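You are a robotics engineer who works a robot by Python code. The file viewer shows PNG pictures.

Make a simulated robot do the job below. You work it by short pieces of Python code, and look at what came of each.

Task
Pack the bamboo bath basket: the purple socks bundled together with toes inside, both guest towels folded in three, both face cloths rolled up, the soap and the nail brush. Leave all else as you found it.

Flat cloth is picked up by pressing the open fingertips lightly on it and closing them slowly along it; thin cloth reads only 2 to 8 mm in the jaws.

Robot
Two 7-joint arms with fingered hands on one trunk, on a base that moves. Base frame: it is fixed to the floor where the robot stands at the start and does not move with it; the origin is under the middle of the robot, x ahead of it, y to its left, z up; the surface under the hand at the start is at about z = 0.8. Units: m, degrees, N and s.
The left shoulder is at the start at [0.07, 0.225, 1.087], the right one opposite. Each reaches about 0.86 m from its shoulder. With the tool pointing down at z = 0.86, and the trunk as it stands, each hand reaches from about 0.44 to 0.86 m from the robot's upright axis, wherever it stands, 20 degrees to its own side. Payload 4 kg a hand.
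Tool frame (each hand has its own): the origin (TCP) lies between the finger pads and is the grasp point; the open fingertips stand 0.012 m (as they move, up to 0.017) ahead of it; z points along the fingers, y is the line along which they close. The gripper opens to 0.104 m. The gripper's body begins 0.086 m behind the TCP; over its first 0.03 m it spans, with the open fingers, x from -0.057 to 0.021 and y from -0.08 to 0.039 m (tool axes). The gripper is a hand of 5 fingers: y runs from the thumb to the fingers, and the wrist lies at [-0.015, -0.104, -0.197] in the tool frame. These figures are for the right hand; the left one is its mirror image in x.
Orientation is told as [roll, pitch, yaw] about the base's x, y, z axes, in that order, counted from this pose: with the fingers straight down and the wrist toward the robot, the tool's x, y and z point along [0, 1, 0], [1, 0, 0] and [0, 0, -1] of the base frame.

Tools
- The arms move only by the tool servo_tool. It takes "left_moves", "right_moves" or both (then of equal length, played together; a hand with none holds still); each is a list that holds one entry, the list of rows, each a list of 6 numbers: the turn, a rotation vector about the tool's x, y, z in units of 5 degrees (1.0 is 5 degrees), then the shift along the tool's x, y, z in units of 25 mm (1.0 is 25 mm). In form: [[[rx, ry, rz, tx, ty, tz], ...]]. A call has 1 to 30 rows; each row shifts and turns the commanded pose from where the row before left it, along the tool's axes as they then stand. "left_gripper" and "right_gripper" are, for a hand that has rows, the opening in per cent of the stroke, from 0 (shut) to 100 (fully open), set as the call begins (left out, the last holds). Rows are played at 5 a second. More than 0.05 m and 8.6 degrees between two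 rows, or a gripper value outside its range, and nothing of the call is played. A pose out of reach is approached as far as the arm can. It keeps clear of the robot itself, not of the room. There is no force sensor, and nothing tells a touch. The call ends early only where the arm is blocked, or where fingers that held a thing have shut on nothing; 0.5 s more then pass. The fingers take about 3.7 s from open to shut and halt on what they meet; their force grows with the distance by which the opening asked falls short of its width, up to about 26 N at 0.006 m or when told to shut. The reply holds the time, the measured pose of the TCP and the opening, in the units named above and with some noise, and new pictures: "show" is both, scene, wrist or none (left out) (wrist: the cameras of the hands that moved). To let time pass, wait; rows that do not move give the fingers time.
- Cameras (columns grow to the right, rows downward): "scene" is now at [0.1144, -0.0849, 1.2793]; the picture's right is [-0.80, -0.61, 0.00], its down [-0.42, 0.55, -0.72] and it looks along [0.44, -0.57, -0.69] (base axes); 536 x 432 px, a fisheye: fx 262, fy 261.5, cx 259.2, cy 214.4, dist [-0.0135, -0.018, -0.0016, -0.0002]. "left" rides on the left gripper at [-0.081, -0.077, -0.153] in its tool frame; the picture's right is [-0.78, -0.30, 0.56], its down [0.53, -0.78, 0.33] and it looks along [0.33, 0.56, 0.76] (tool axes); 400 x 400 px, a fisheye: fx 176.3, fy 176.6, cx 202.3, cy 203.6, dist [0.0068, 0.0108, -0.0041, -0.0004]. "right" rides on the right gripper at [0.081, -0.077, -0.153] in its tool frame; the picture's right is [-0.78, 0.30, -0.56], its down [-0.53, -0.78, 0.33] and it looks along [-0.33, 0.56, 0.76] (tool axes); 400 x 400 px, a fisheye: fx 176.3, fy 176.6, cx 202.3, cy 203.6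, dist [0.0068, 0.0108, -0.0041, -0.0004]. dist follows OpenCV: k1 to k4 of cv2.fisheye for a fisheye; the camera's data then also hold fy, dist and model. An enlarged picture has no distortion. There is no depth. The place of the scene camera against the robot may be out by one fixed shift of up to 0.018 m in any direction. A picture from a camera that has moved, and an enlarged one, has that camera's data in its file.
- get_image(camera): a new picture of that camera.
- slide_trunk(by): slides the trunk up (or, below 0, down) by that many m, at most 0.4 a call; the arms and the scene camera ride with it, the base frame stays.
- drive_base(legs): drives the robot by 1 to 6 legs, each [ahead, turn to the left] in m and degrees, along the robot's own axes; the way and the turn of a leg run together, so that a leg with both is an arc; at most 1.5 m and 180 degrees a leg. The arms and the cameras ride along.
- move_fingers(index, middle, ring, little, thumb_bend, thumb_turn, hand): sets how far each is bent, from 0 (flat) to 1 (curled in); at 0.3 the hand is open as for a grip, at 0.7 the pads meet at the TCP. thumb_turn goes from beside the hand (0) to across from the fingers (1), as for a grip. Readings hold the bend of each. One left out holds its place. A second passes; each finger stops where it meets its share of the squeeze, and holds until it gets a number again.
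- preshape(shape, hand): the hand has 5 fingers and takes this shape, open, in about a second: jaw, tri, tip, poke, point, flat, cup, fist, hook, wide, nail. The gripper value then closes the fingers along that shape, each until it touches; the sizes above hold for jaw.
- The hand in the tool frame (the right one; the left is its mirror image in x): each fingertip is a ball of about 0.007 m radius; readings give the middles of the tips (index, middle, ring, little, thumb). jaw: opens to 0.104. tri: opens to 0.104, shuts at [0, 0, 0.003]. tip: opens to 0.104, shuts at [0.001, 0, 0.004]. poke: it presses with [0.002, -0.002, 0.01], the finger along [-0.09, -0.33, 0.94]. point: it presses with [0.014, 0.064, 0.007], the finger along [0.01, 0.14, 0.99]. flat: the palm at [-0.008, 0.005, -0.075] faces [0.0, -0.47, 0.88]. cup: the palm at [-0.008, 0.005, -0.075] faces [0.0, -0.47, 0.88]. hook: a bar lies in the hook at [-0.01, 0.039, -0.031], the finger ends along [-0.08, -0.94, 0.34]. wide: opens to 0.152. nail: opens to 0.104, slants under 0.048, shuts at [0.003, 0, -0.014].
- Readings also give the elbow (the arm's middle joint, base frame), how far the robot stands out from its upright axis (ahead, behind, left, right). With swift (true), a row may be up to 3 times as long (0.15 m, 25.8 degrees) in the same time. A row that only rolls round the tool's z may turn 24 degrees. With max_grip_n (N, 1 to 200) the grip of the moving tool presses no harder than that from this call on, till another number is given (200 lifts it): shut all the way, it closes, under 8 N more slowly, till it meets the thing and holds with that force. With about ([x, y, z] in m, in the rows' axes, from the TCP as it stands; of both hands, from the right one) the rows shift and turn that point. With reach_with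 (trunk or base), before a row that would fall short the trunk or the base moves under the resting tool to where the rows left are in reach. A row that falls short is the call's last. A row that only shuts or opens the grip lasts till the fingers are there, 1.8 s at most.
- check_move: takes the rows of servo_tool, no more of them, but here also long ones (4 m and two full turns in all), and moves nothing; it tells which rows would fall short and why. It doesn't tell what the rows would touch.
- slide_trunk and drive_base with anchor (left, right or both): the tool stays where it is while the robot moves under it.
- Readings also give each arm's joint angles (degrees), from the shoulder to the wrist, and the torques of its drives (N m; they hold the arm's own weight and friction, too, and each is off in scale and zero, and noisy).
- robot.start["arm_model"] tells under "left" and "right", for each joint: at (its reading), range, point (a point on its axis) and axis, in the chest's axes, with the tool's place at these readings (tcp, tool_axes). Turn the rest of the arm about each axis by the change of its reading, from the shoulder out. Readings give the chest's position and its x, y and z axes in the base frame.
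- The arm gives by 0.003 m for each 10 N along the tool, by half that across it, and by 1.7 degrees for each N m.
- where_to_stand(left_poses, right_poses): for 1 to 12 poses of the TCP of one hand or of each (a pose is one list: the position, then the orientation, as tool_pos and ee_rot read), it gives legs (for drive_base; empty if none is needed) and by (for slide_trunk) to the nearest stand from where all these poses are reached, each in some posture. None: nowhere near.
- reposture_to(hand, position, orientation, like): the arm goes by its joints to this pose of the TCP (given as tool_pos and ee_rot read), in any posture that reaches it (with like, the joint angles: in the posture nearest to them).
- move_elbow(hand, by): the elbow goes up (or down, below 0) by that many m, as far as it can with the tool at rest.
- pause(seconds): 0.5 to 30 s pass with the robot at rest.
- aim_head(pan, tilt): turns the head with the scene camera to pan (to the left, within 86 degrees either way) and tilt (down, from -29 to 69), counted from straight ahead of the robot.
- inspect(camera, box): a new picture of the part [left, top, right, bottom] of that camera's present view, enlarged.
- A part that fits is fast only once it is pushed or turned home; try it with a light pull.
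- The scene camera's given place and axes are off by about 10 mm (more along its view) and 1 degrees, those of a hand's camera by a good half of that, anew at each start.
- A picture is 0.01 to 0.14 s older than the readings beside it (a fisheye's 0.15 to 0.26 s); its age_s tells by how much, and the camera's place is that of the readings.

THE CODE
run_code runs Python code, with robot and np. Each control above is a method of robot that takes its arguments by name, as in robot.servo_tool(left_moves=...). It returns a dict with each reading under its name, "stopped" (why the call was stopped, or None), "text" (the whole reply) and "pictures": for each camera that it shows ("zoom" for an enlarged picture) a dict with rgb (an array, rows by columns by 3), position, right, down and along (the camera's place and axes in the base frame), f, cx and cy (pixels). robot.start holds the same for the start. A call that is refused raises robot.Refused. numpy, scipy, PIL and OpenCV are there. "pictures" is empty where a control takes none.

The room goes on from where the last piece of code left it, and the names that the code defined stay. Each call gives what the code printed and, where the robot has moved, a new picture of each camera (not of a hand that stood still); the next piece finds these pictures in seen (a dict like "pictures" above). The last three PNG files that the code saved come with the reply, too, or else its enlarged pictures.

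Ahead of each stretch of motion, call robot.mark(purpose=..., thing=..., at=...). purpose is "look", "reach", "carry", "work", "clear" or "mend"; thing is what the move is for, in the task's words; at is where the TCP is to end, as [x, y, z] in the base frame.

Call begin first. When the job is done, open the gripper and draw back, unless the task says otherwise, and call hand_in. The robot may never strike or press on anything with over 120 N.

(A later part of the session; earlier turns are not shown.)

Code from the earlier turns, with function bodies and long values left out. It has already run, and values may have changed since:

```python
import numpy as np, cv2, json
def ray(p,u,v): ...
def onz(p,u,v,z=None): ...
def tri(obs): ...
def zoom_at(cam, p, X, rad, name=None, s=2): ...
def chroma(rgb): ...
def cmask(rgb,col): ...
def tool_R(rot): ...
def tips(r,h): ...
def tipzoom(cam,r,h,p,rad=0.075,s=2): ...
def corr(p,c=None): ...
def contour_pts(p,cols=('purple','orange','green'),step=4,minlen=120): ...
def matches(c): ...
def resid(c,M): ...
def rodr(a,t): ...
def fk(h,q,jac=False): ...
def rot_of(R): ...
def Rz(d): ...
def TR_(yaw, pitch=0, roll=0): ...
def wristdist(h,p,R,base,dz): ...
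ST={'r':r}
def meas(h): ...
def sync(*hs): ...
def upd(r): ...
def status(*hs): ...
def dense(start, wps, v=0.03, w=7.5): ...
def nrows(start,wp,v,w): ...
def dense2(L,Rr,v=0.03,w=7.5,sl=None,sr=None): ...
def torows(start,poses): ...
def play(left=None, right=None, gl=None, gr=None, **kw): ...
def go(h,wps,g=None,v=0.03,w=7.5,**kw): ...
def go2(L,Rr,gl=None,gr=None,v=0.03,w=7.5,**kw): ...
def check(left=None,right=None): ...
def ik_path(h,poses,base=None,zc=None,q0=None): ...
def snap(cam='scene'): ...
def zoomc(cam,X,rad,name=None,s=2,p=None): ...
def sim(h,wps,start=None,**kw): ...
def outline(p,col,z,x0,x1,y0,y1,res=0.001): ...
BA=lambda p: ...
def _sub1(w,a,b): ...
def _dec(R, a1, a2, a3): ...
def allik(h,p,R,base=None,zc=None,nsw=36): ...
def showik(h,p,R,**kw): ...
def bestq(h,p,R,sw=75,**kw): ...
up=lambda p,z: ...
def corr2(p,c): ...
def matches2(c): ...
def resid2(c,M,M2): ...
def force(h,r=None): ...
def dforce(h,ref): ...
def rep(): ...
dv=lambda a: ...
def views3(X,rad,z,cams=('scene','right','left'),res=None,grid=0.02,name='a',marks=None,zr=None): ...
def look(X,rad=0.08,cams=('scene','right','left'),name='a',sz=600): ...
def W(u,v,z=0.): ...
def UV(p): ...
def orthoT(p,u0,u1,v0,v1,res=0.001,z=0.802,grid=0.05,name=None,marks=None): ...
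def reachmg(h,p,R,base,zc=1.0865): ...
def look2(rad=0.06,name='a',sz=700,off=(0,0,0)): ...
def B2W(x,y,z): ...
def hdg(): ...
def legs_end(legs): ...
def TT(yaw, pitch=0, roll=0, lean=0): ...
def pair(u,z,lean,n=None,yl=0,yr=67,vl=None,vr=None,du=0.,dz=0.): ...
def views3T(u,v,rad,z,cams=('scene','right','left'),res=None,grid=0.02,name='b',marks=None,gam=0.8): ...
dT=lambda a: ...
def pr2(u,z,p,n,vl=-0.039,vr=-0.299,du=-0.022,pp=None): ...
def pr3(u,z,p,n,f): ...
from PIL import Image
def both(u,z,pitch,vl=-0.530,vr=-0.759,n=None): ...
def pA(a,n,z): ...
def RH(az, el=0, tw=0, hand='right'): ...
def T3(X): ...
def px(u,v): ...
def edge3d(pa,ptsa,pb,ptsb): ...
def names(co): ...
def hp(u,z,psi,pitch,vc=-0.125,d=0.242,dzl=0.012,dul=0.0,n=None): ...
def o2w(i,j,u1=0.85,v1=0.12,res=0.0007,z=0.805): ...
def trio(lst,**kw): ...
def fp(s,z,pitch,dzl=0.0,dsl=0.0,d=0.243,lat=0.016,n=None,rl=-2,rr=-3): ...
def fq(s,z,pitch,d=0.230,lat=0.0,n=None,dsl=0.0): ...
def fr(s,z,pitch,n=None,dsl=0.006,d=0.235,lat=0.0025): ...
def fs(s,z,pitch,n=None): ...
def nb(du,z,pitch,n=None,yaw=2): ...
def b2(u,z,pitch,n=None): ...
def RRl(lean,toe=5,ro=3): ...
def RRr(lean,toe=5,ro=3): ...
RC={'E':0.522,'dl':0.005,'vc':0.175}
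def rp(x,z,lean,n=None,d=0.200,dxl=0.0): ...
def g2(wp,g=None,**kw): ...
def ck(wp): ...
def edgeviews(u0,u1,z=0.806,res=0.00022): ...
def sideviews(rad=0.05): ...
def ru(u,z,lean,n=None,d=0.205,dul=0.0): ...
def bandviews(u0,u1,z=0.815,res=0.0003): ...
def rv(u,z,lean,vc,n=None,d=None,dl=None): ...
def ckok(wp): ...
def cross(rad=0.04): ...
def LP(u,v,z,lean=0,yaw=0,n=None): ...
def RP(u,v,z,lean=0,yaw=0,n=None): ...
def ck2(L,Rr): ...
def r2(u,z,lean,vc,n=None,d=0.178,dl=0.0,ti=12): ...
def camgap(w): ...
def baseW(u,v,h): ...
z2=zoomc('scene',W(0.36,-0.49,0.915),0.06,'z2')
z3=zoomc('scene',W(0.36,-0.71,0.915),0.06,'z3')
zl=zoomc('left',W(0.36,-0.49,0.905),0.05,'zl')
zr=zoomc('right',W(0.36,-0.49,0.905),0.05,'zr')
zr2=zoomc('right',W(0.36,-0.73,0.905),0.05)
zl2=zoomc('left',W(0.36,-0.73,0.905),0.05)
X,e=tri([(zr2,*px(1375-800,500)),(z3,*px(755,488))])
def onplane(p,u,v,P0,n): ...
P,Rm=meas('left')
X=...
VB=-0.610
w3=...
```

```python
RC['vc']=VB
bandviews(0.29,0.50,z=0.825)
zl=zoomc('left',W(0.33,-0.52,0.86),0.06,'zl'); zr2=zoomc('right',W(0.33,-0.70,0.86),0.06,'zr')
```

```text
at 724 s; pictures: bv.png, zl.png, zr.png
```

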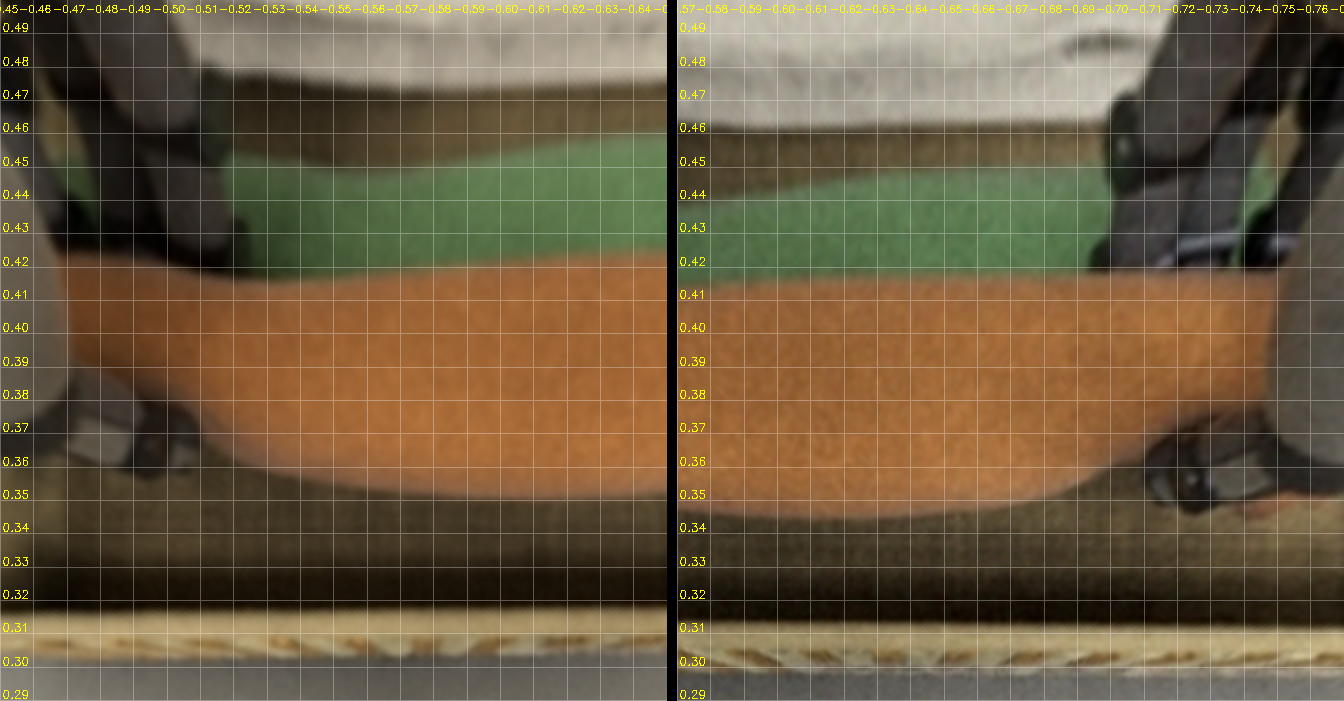

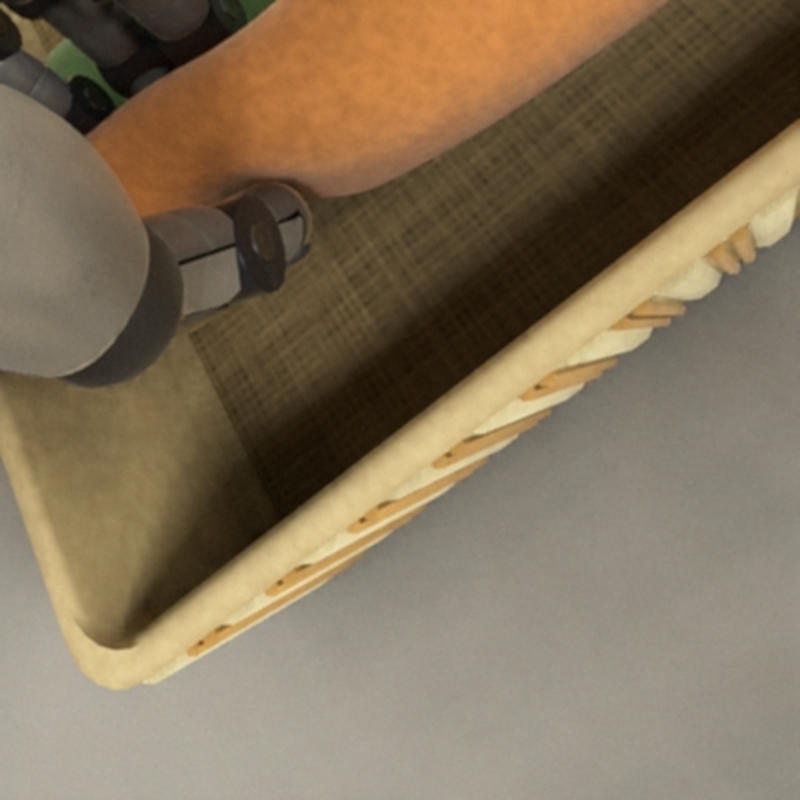

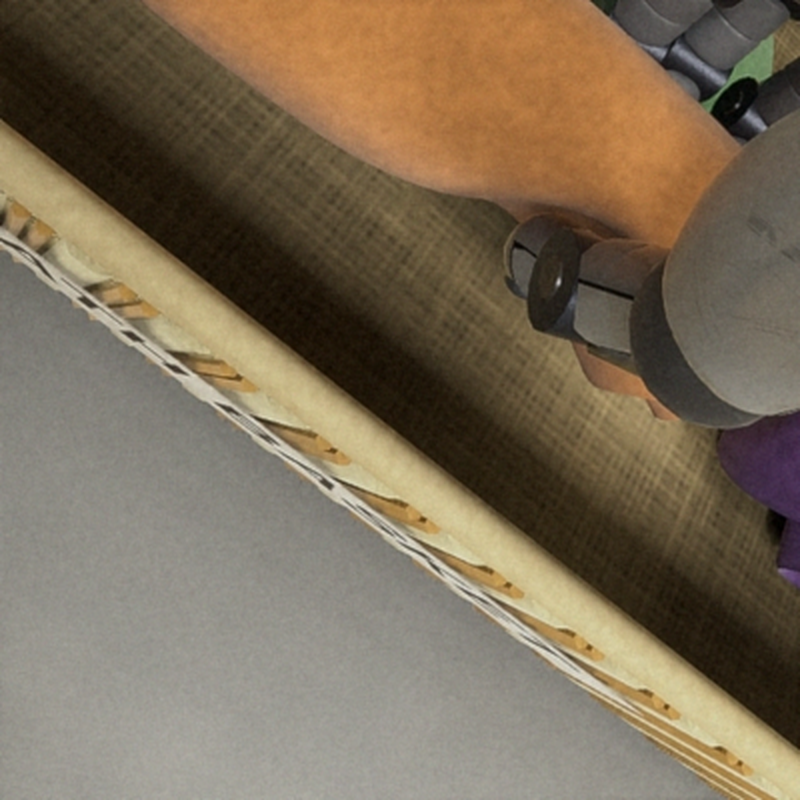

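```python
w4=[r2(0.354,0.846,6,VB,n=2,dl=0.0),r2(0.350,0.835,8,VB,n=2,dl=-0.001)]
if ckok(w4):
    g2(w4)
rep()
z=zoomc('scene',W(0.36,-0.60,0.84),0.19,'z1')
bandviews(0.29,0.50,z=0.825)
cross(0.07)
```

```text
['every row is in reach']
left z 0.8352 err [ 0.2 -0.7  0.2] F [1.2 1.9 1.9] tipz [0.8228 0.8221 0.8277] w 0.0129 [-5.6, 7.7, -19.5]
right z 0.8339 err [ 0.1 -1.  -1.1] F [ 3.9  0.6 -0.7] tipz [0.8206 0.8209 0.827 ] w 0.0191 [1.7, 7.6, 4.3]
at 725 s; pictures: scene, right, left, z1.png, bv.png, x.png
```

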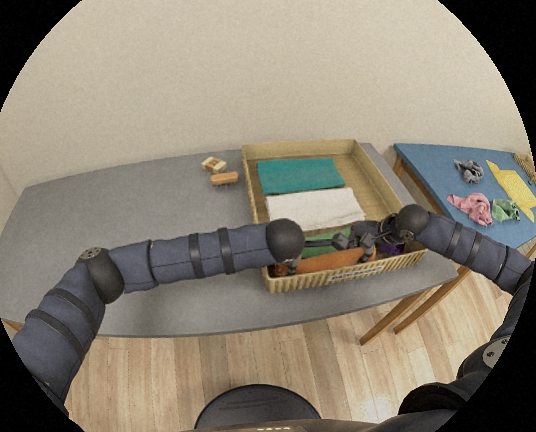

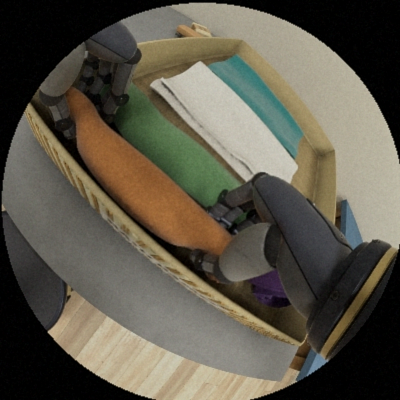

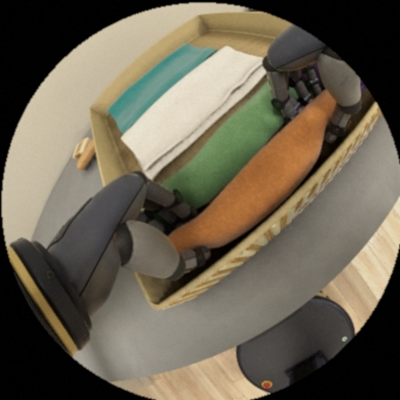

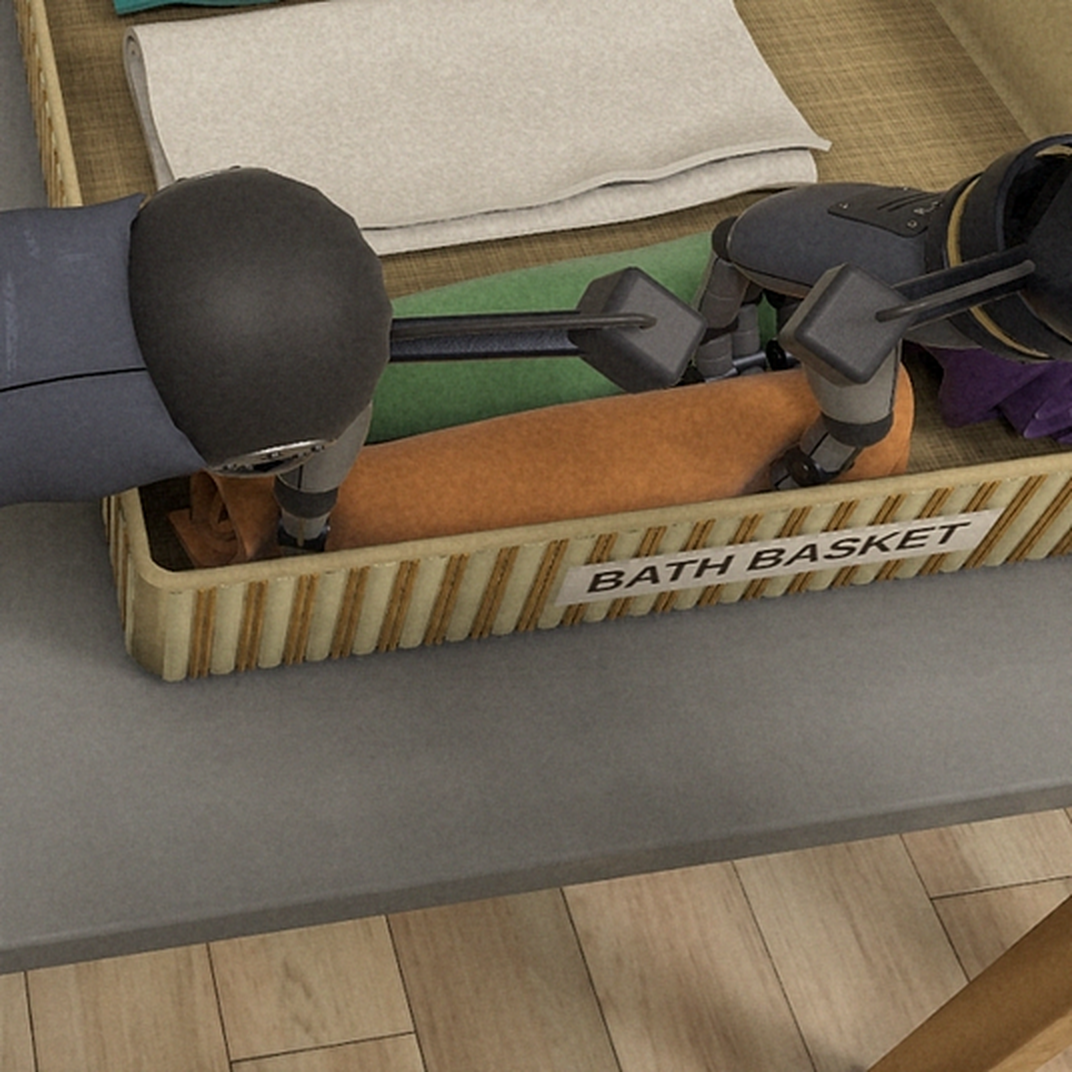

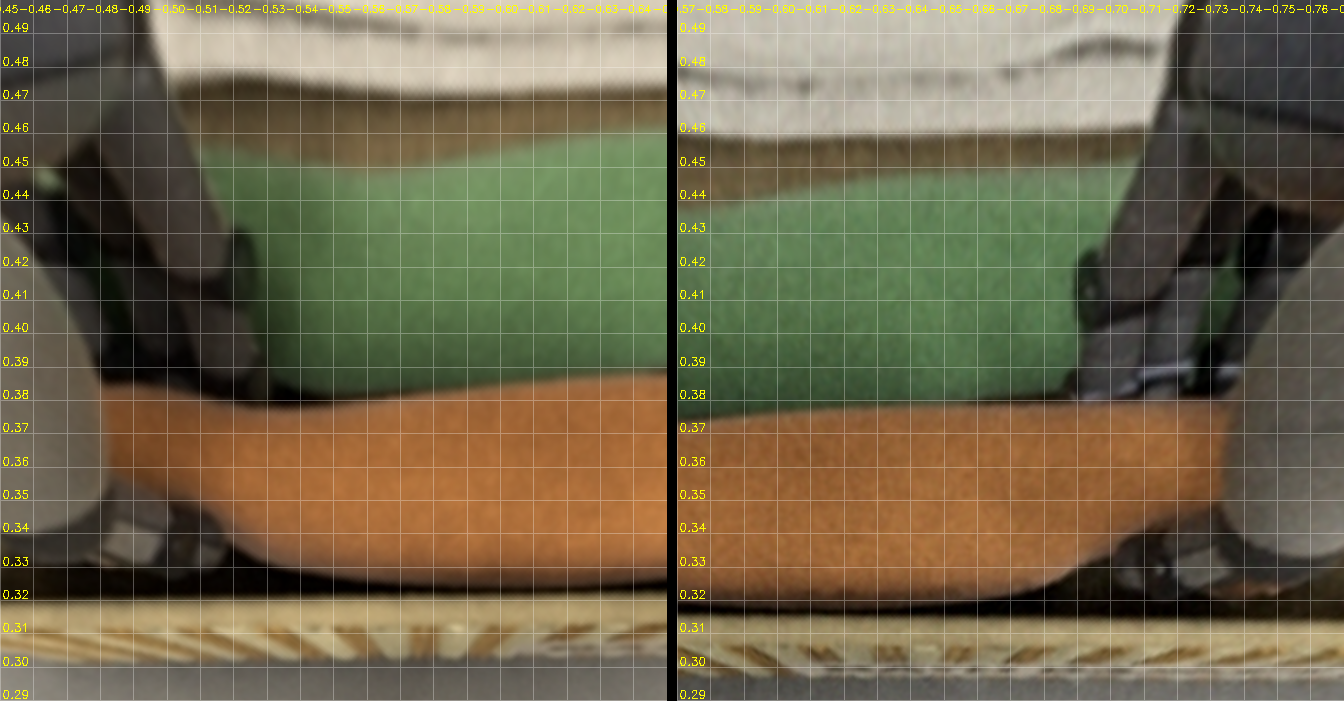

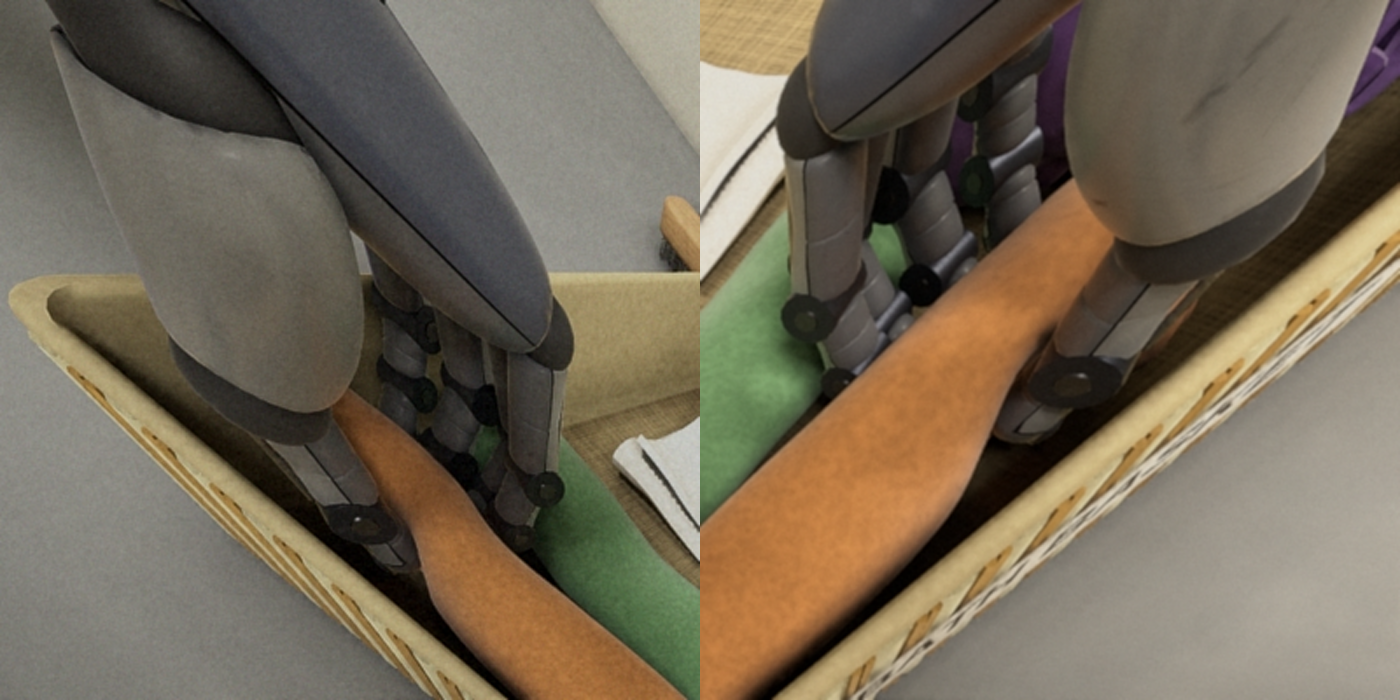

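```python
robot.mark(purpose='clear',thing='rolled orange face cloth',at=[float(x) for x in W(0.40,VB-0.089,0.95)])
zs=[0.836,0.839,0.842,0.846,0.849,0.851,0.852,0.852]; us=[0.351,0.353,0.356,0.359,0.362,0.365,0.367,0.369]; ls=[7,6,4.5,3,1.5,0,-1,-2]
w5=[r2(u,z,l,VB,n=1,dl=-0.001) for u,z,l in zip(us,zs,ls)]
if ckok(w5):
    g2(w5,g=56)
rep()
z=zoomc('scene',W(0.36,-0.60,0.84),0.19,'z1')
look2(0.08,'a')
cross(0.07)
```

```text
['every row is in reach']
left z 0.8522 err [ 0.  -1.4  0.2] F [1.1 1.8 1.6] tipz [0.8442 0.8418 0.8429] w 0.1041 [-3.8, -1.6, -19.4]
right z 0.8512 err [ 0.1 -0.9 -0.8] F [ 5.2  0.6 -2.4] tipz [0.8438 0.8422 0.8409] w 0.0987 [-0.5, -1.8, 4.3]
at 727 s; pictures: scene, right, left, z1.png, a.png, x.png
```

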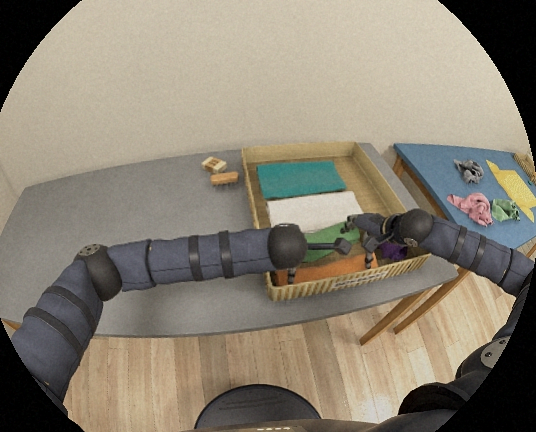

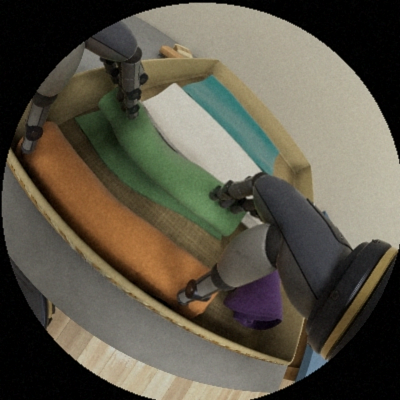

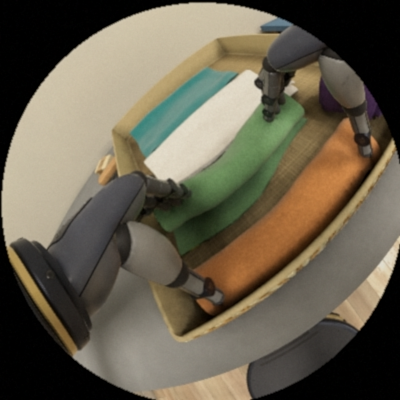

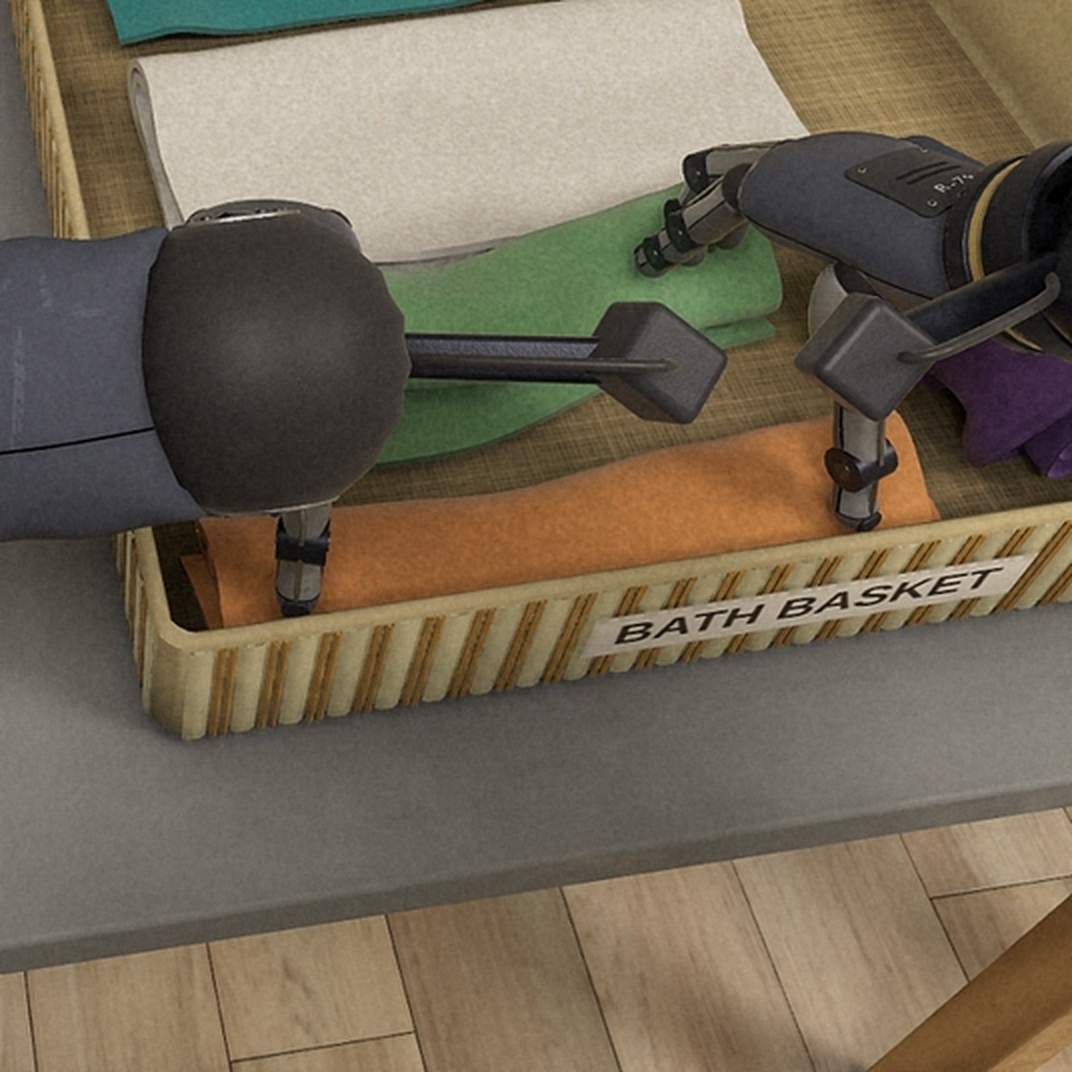

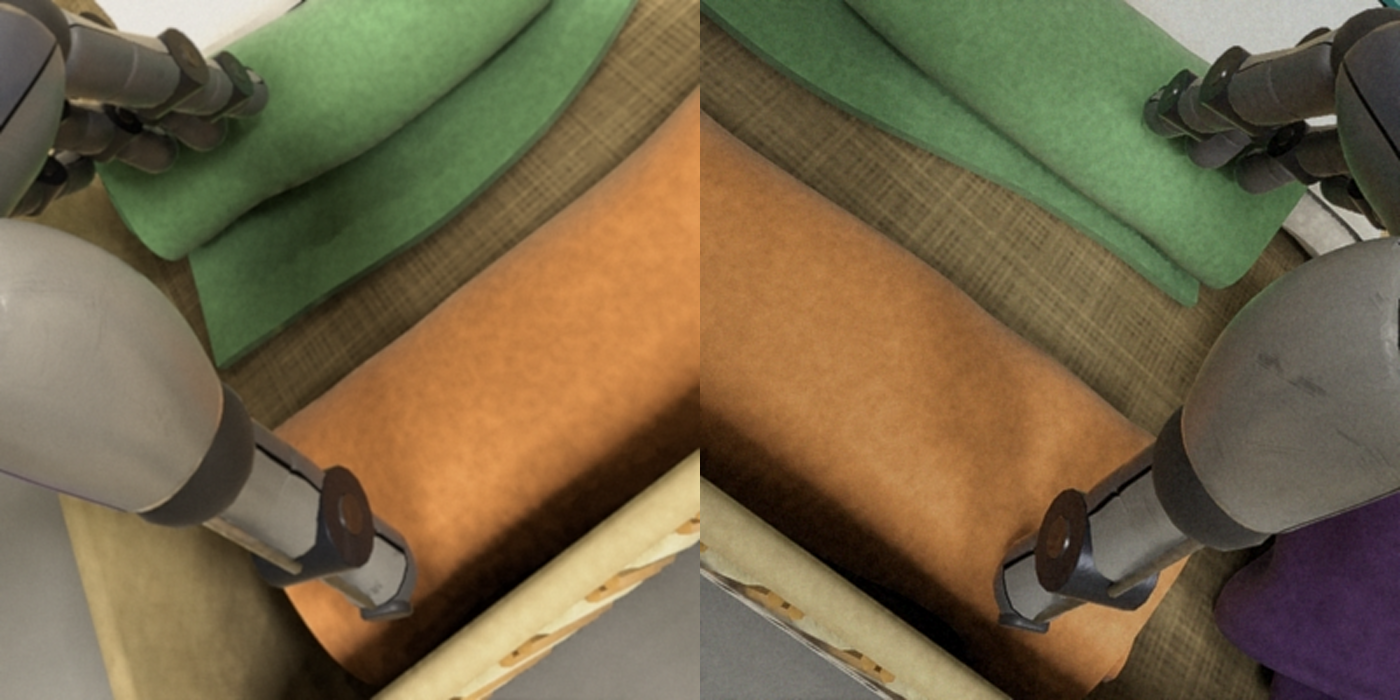

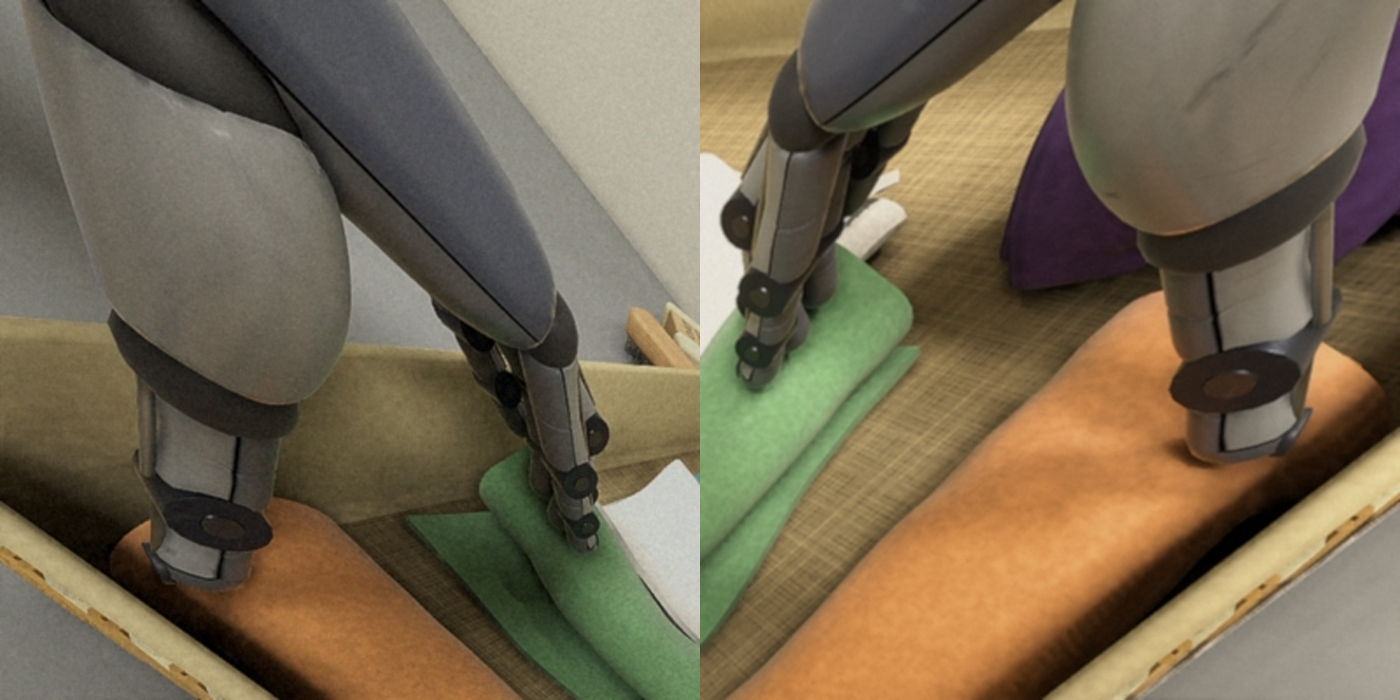

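```python
for h in ('left','right'): print(h,[np.round(T3(t),3) for t in tips(ST['r'],h)], ST['r'][h+'_grip_width'])
print(ST['r']['text'])
bandviews(0.26,0.50,z=0.822)
p=snap('scene'); orthoT(p,0.22,0.9,-0.97,-0.40,res=0.0007,z=0.872,grid=0.05,name='ob')
```

```text
left [array([ 0.425, -0.541,  0.851]), array([ 0.43 , -0.524,  0.849]), array([ 0.432, -0.508,  0.852]), array([ 0.431, -0.491,  0.869]), array([ 0.31, -0.51,  0.85])] 0.1041
right [array([ 0.426, -0.681,  0.851]), array([ 0.429, -0.699,  0.849]), array([ 0.433, -0.716,  0.853]), array([ 0.434, -0.73 ,  0.873]), array([ 0.31 , -0.712,  0.848])] 0.0987
clock: 727.2
left_tool_pos: [0.2959, -0.5665, 0.8522]
left_ee_rot: [-3.8, -1.6, -19.4]
left_grip_width: 0.1041
left_shape: jaw
left_bend: [0.3, 0.3, 0.3, 0.32, 0.26, 0.97]
left_fingertips: [[-0.006, 0.0593, 0.0031], [0.0114, 0.0602, 0.0043], [0.0272, 0.0597, 0.0002], [0.042, 0.0554, -0.0179], [-0.0001, -0.0599, 0.0006]]
left_joint angles: [64.1, 0.6, -89.8, 90.1, 26.7, -79.0, 82.2]
left_joint torques: [16.82, -3.33, 6.3, 1.48, -0.6, 0.4, -0.17]
left_elbow: [0.22, -0.193, 1.054]
right_tool_pos: [0.2734, -0.7426, 0.8512]
right_ee_rot: [-0.5, -1.8, 4.3]
right_grip_width: 0.0987
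right_shape: jaw
right_bend: [0.3, 0.3, 0.3, 0.3, 0.34, 0.98]
right_fingertips: [[0.0065, 0.0591, 0.0022], [-0.0109, 0.0584, 0.0039], [-0.0286, 0.0588, 0.0006], [-0.0433, 0.0573, -0.0194], [0.0001, -0.0604, 0.0014]]
right_joint angles: [33.2, 74.5, -54.6, 115.5, 44.7, -45.2, 39.4]
right_joint torques: [7.49, 6.46, 4.57, 1.83, -0.3, 0.41, 0.08]
right_elbow: [-0.103, -0.906, 1.118]
left joints allow a turn about the tool's z of: [140.0, -50.0]
right joints allow a turn about the tool's z of: [140.0, -200.0]
trunk travel left (down, up): [-0.694, 0.246]
robot x, y, heading: [-0.1748, -0.3495, -7.2]
stands out: [0.57, 0.27, 0.31, 0.61]
chest position: [-0.1707, -0.3547, 1.1982]
chest axes: [[0.9921, -0.1251, -0.0001], [0.1251, 0.9921, 0.0002], [0.0001, -0.0003, 1.0]]
head pan, tilt: [-8.0, 48.0]
at 727 s; pictures: bv.png, ob.png
```

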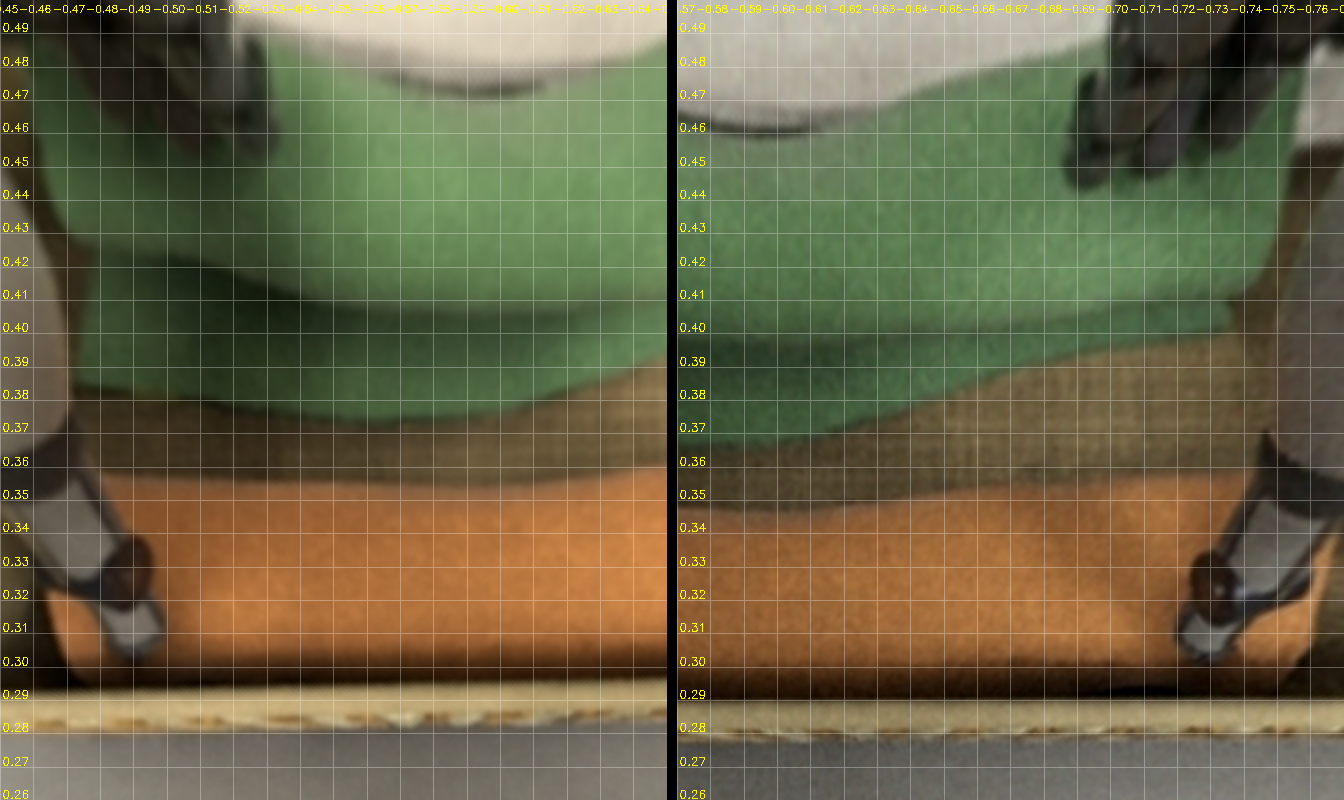

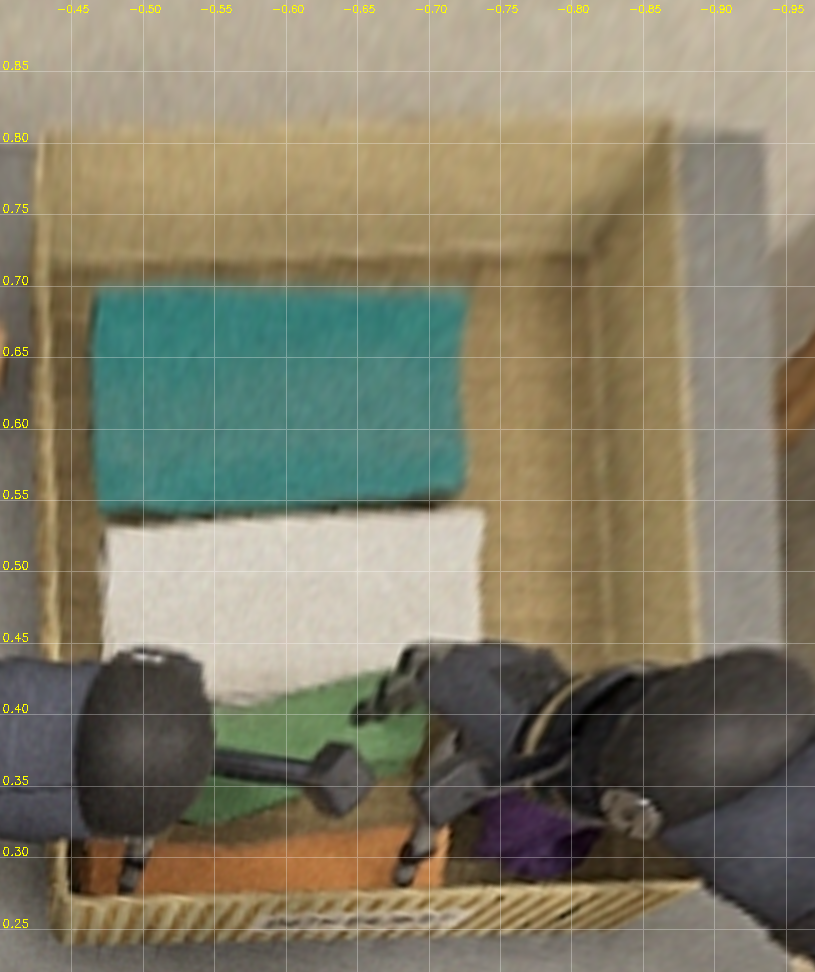

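```python
robot.mark(purpose='mend',thing='green face cloth (roll it back over its tail)',at=[float(x) for x in W(0.36,VB-0.089,0.855)])
wa=[r2(0.370,0.868,0,VB,n=2,dl=0.0)]
wb=[r2(0.40,0.884,8,VB,n=4,dl=0.0),r2(0.425,0.886,15,VB,n=5,dl=0.003)]
if ckok(wa+wb):
    g2(wa); g2(wb,g=0.055)
rep()
for h in ('left','right'): print(h,[np.round(T3(t),3) for t in tips(ST['r'],h)], ST['r'][h+'_grip_width'])
z=zoomc('scene',W(0.38,-0.60,0.84),0.19,'z1')
bandviews(0.27,0.52,z=0.825)
cross(0.09)
```

```text
['every row is in reach']
left z 0.8859 err [ 0.1 -0.7 -0.1] F [-0.2 -1.2 -3. ] tipz [0.8681 0.8646 0.8843] w 0.0538 [-7.4, 14.8, -19.9]
right z 0.8853 err [ 0.1 -1.1 -0.7] F [-0.4 -0.7 -2.1] tipz [0.8659 0.8654 0.8842] w 0.0542 [3.4, 14.6, 4.8]
left [array([ 0.458, -0.534,  0.875]), array([ 0.461, -0.518,  0.872]), array([ 0.466, -0.503,  0.873]), array([ 0.474, -0.487,  0.882]), array([ 0.395, -0.515,  0.891])] 0.0538
right [array([ 0.456, -0.687,  0.873]), array([ 0.46 , -0.703,  0.872]), array([ 0.464, -0.72 ,  0.873]), array([ 0.473, -0.733,  0.885]), array([ 0.392, -0.707,  0.891])] 0.0542
at 731 s; pictures: scene, right, left, z1.png, bv.png, x.png
```

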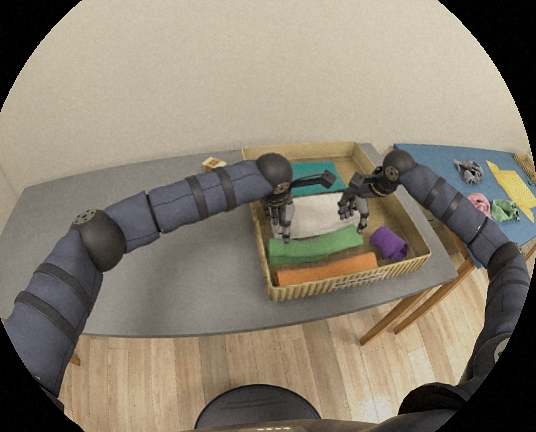

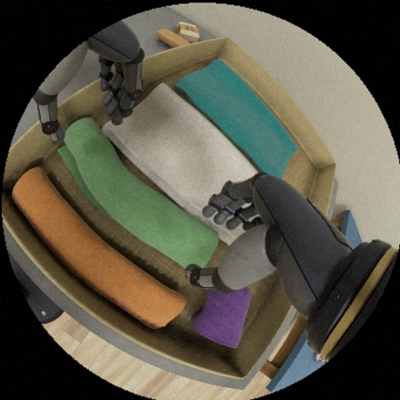

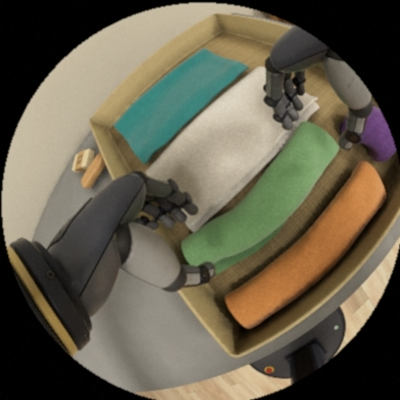

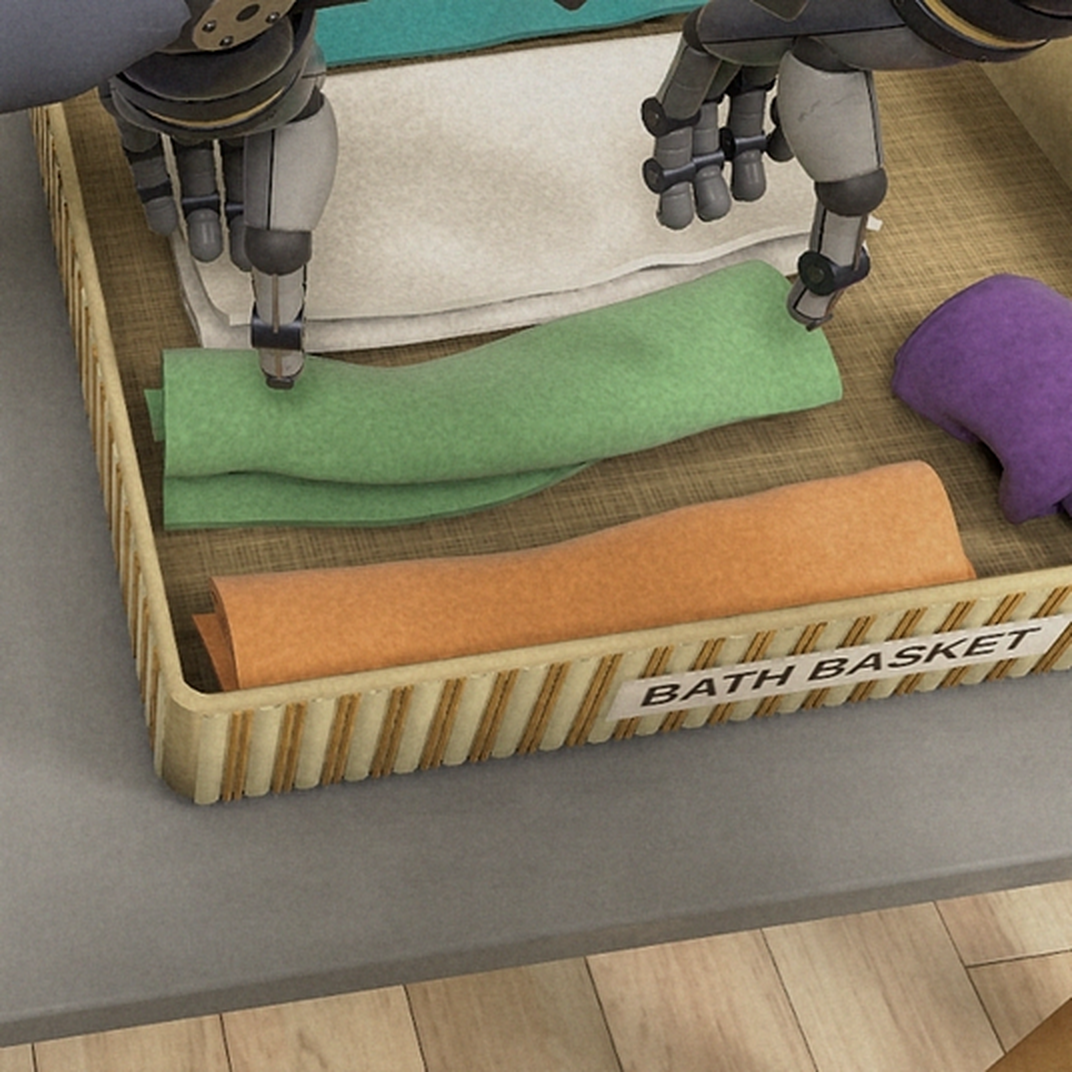

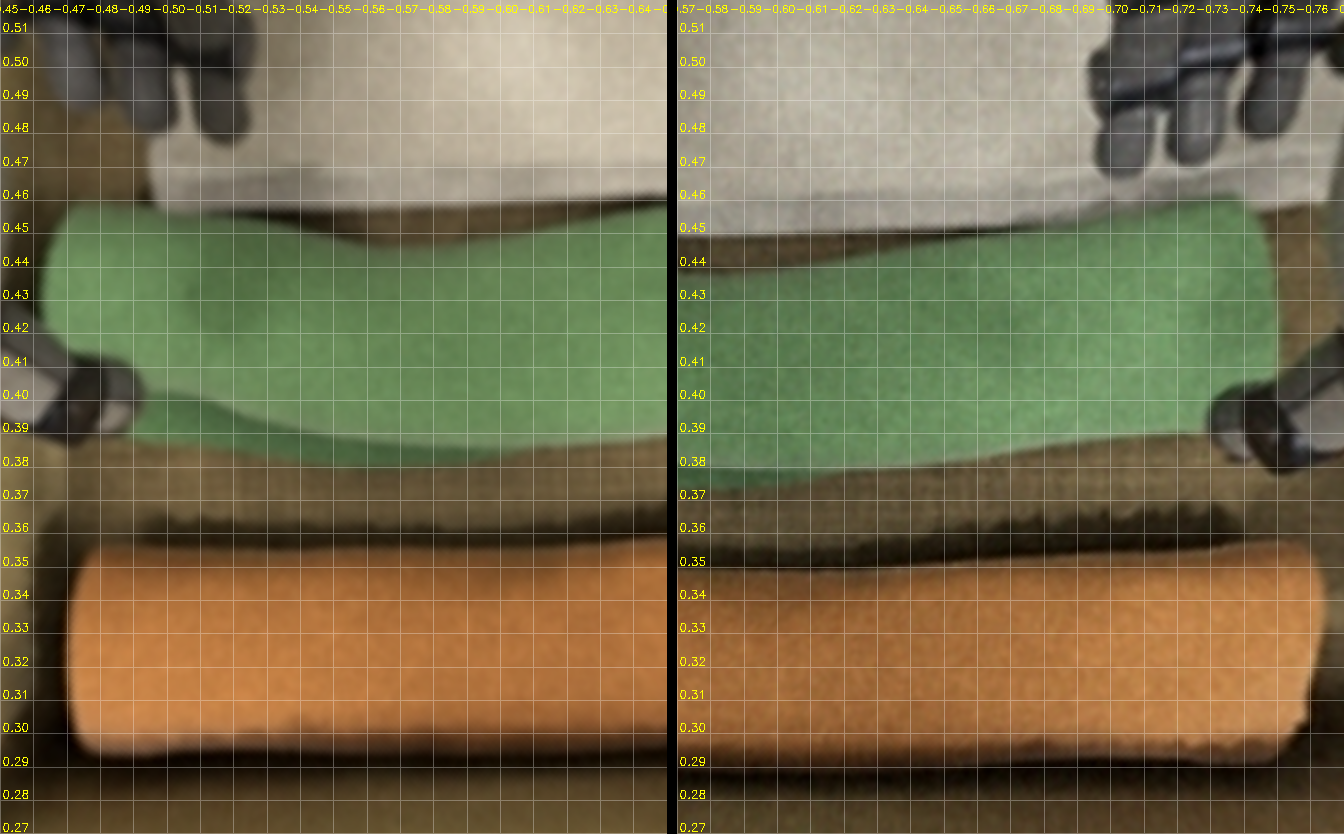

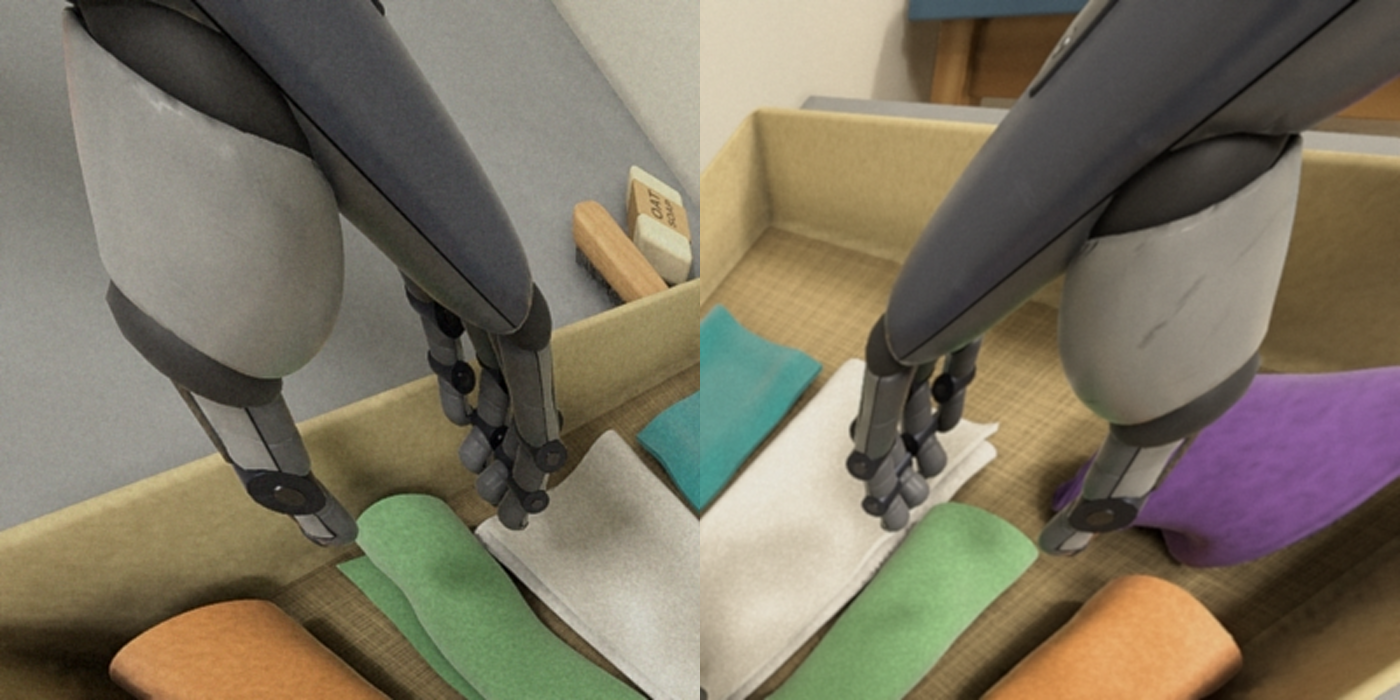

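```python
wc=[r2(0.415,0.862,20,VB,n=2,dl=-0.001),r2(0.408,0.851,20,VB,n=2,dl=-0.001),r2(0.380,0.851,20,VB,n=4,dl=-0.002),r2(0.352,0.851,20,VB,n=4,dl=-0.003)]
if ckok(wc):
    g2(wc)
rep()
for h in ('left','right'): print(h,[np.round(T3(t),3) for t in tips(ST['r'],h)], ST['r'][h+'_grip_width'])
z=zoomc('scene',W(0.38,-0.60,0.84),0.19,'z1')
bandviews(0.27,0.52,z=0.825)
cross(0.09)
```

```text
['every row is in reach']
left z 0.8514 err [-0.3 -0.1  0.4] F [0.4 0.7 1.3] tipz [0.8296 0.8273 0.8527] w 0.0542 [-8.6, 19.8, -20.4]
right z 0.8497 err [ 0.8 -1.  -1.3] F [ 1.7 -0.7 -1.1] tipz [0.8277 0.8269 0.8515] w 0.0546 [4.3, 19.5, 5.0]
left [array([ 0.378, -0.534,  0.837]), array([ 0.381, -0.518,  0.834]), array([ 0.385, -0.502,  0.835]), array([ 0.394, -0.487,  0.844]), array([ 0.316, -0.515,  0.86 ])] 0.0542
right [array([ 0.382, -0.687,  0.835]), array([ 0.386, -0.703,  0.834]), array([ 0.39 , -0.72 ,  0.835]), array([ 0.4  , -0.733,  0.845]), array([ 0.32 , -0.707,  0.858])] 0.0546
at 734 s; pictures: scene, right, left, z1.png, bv.png, x.png
```

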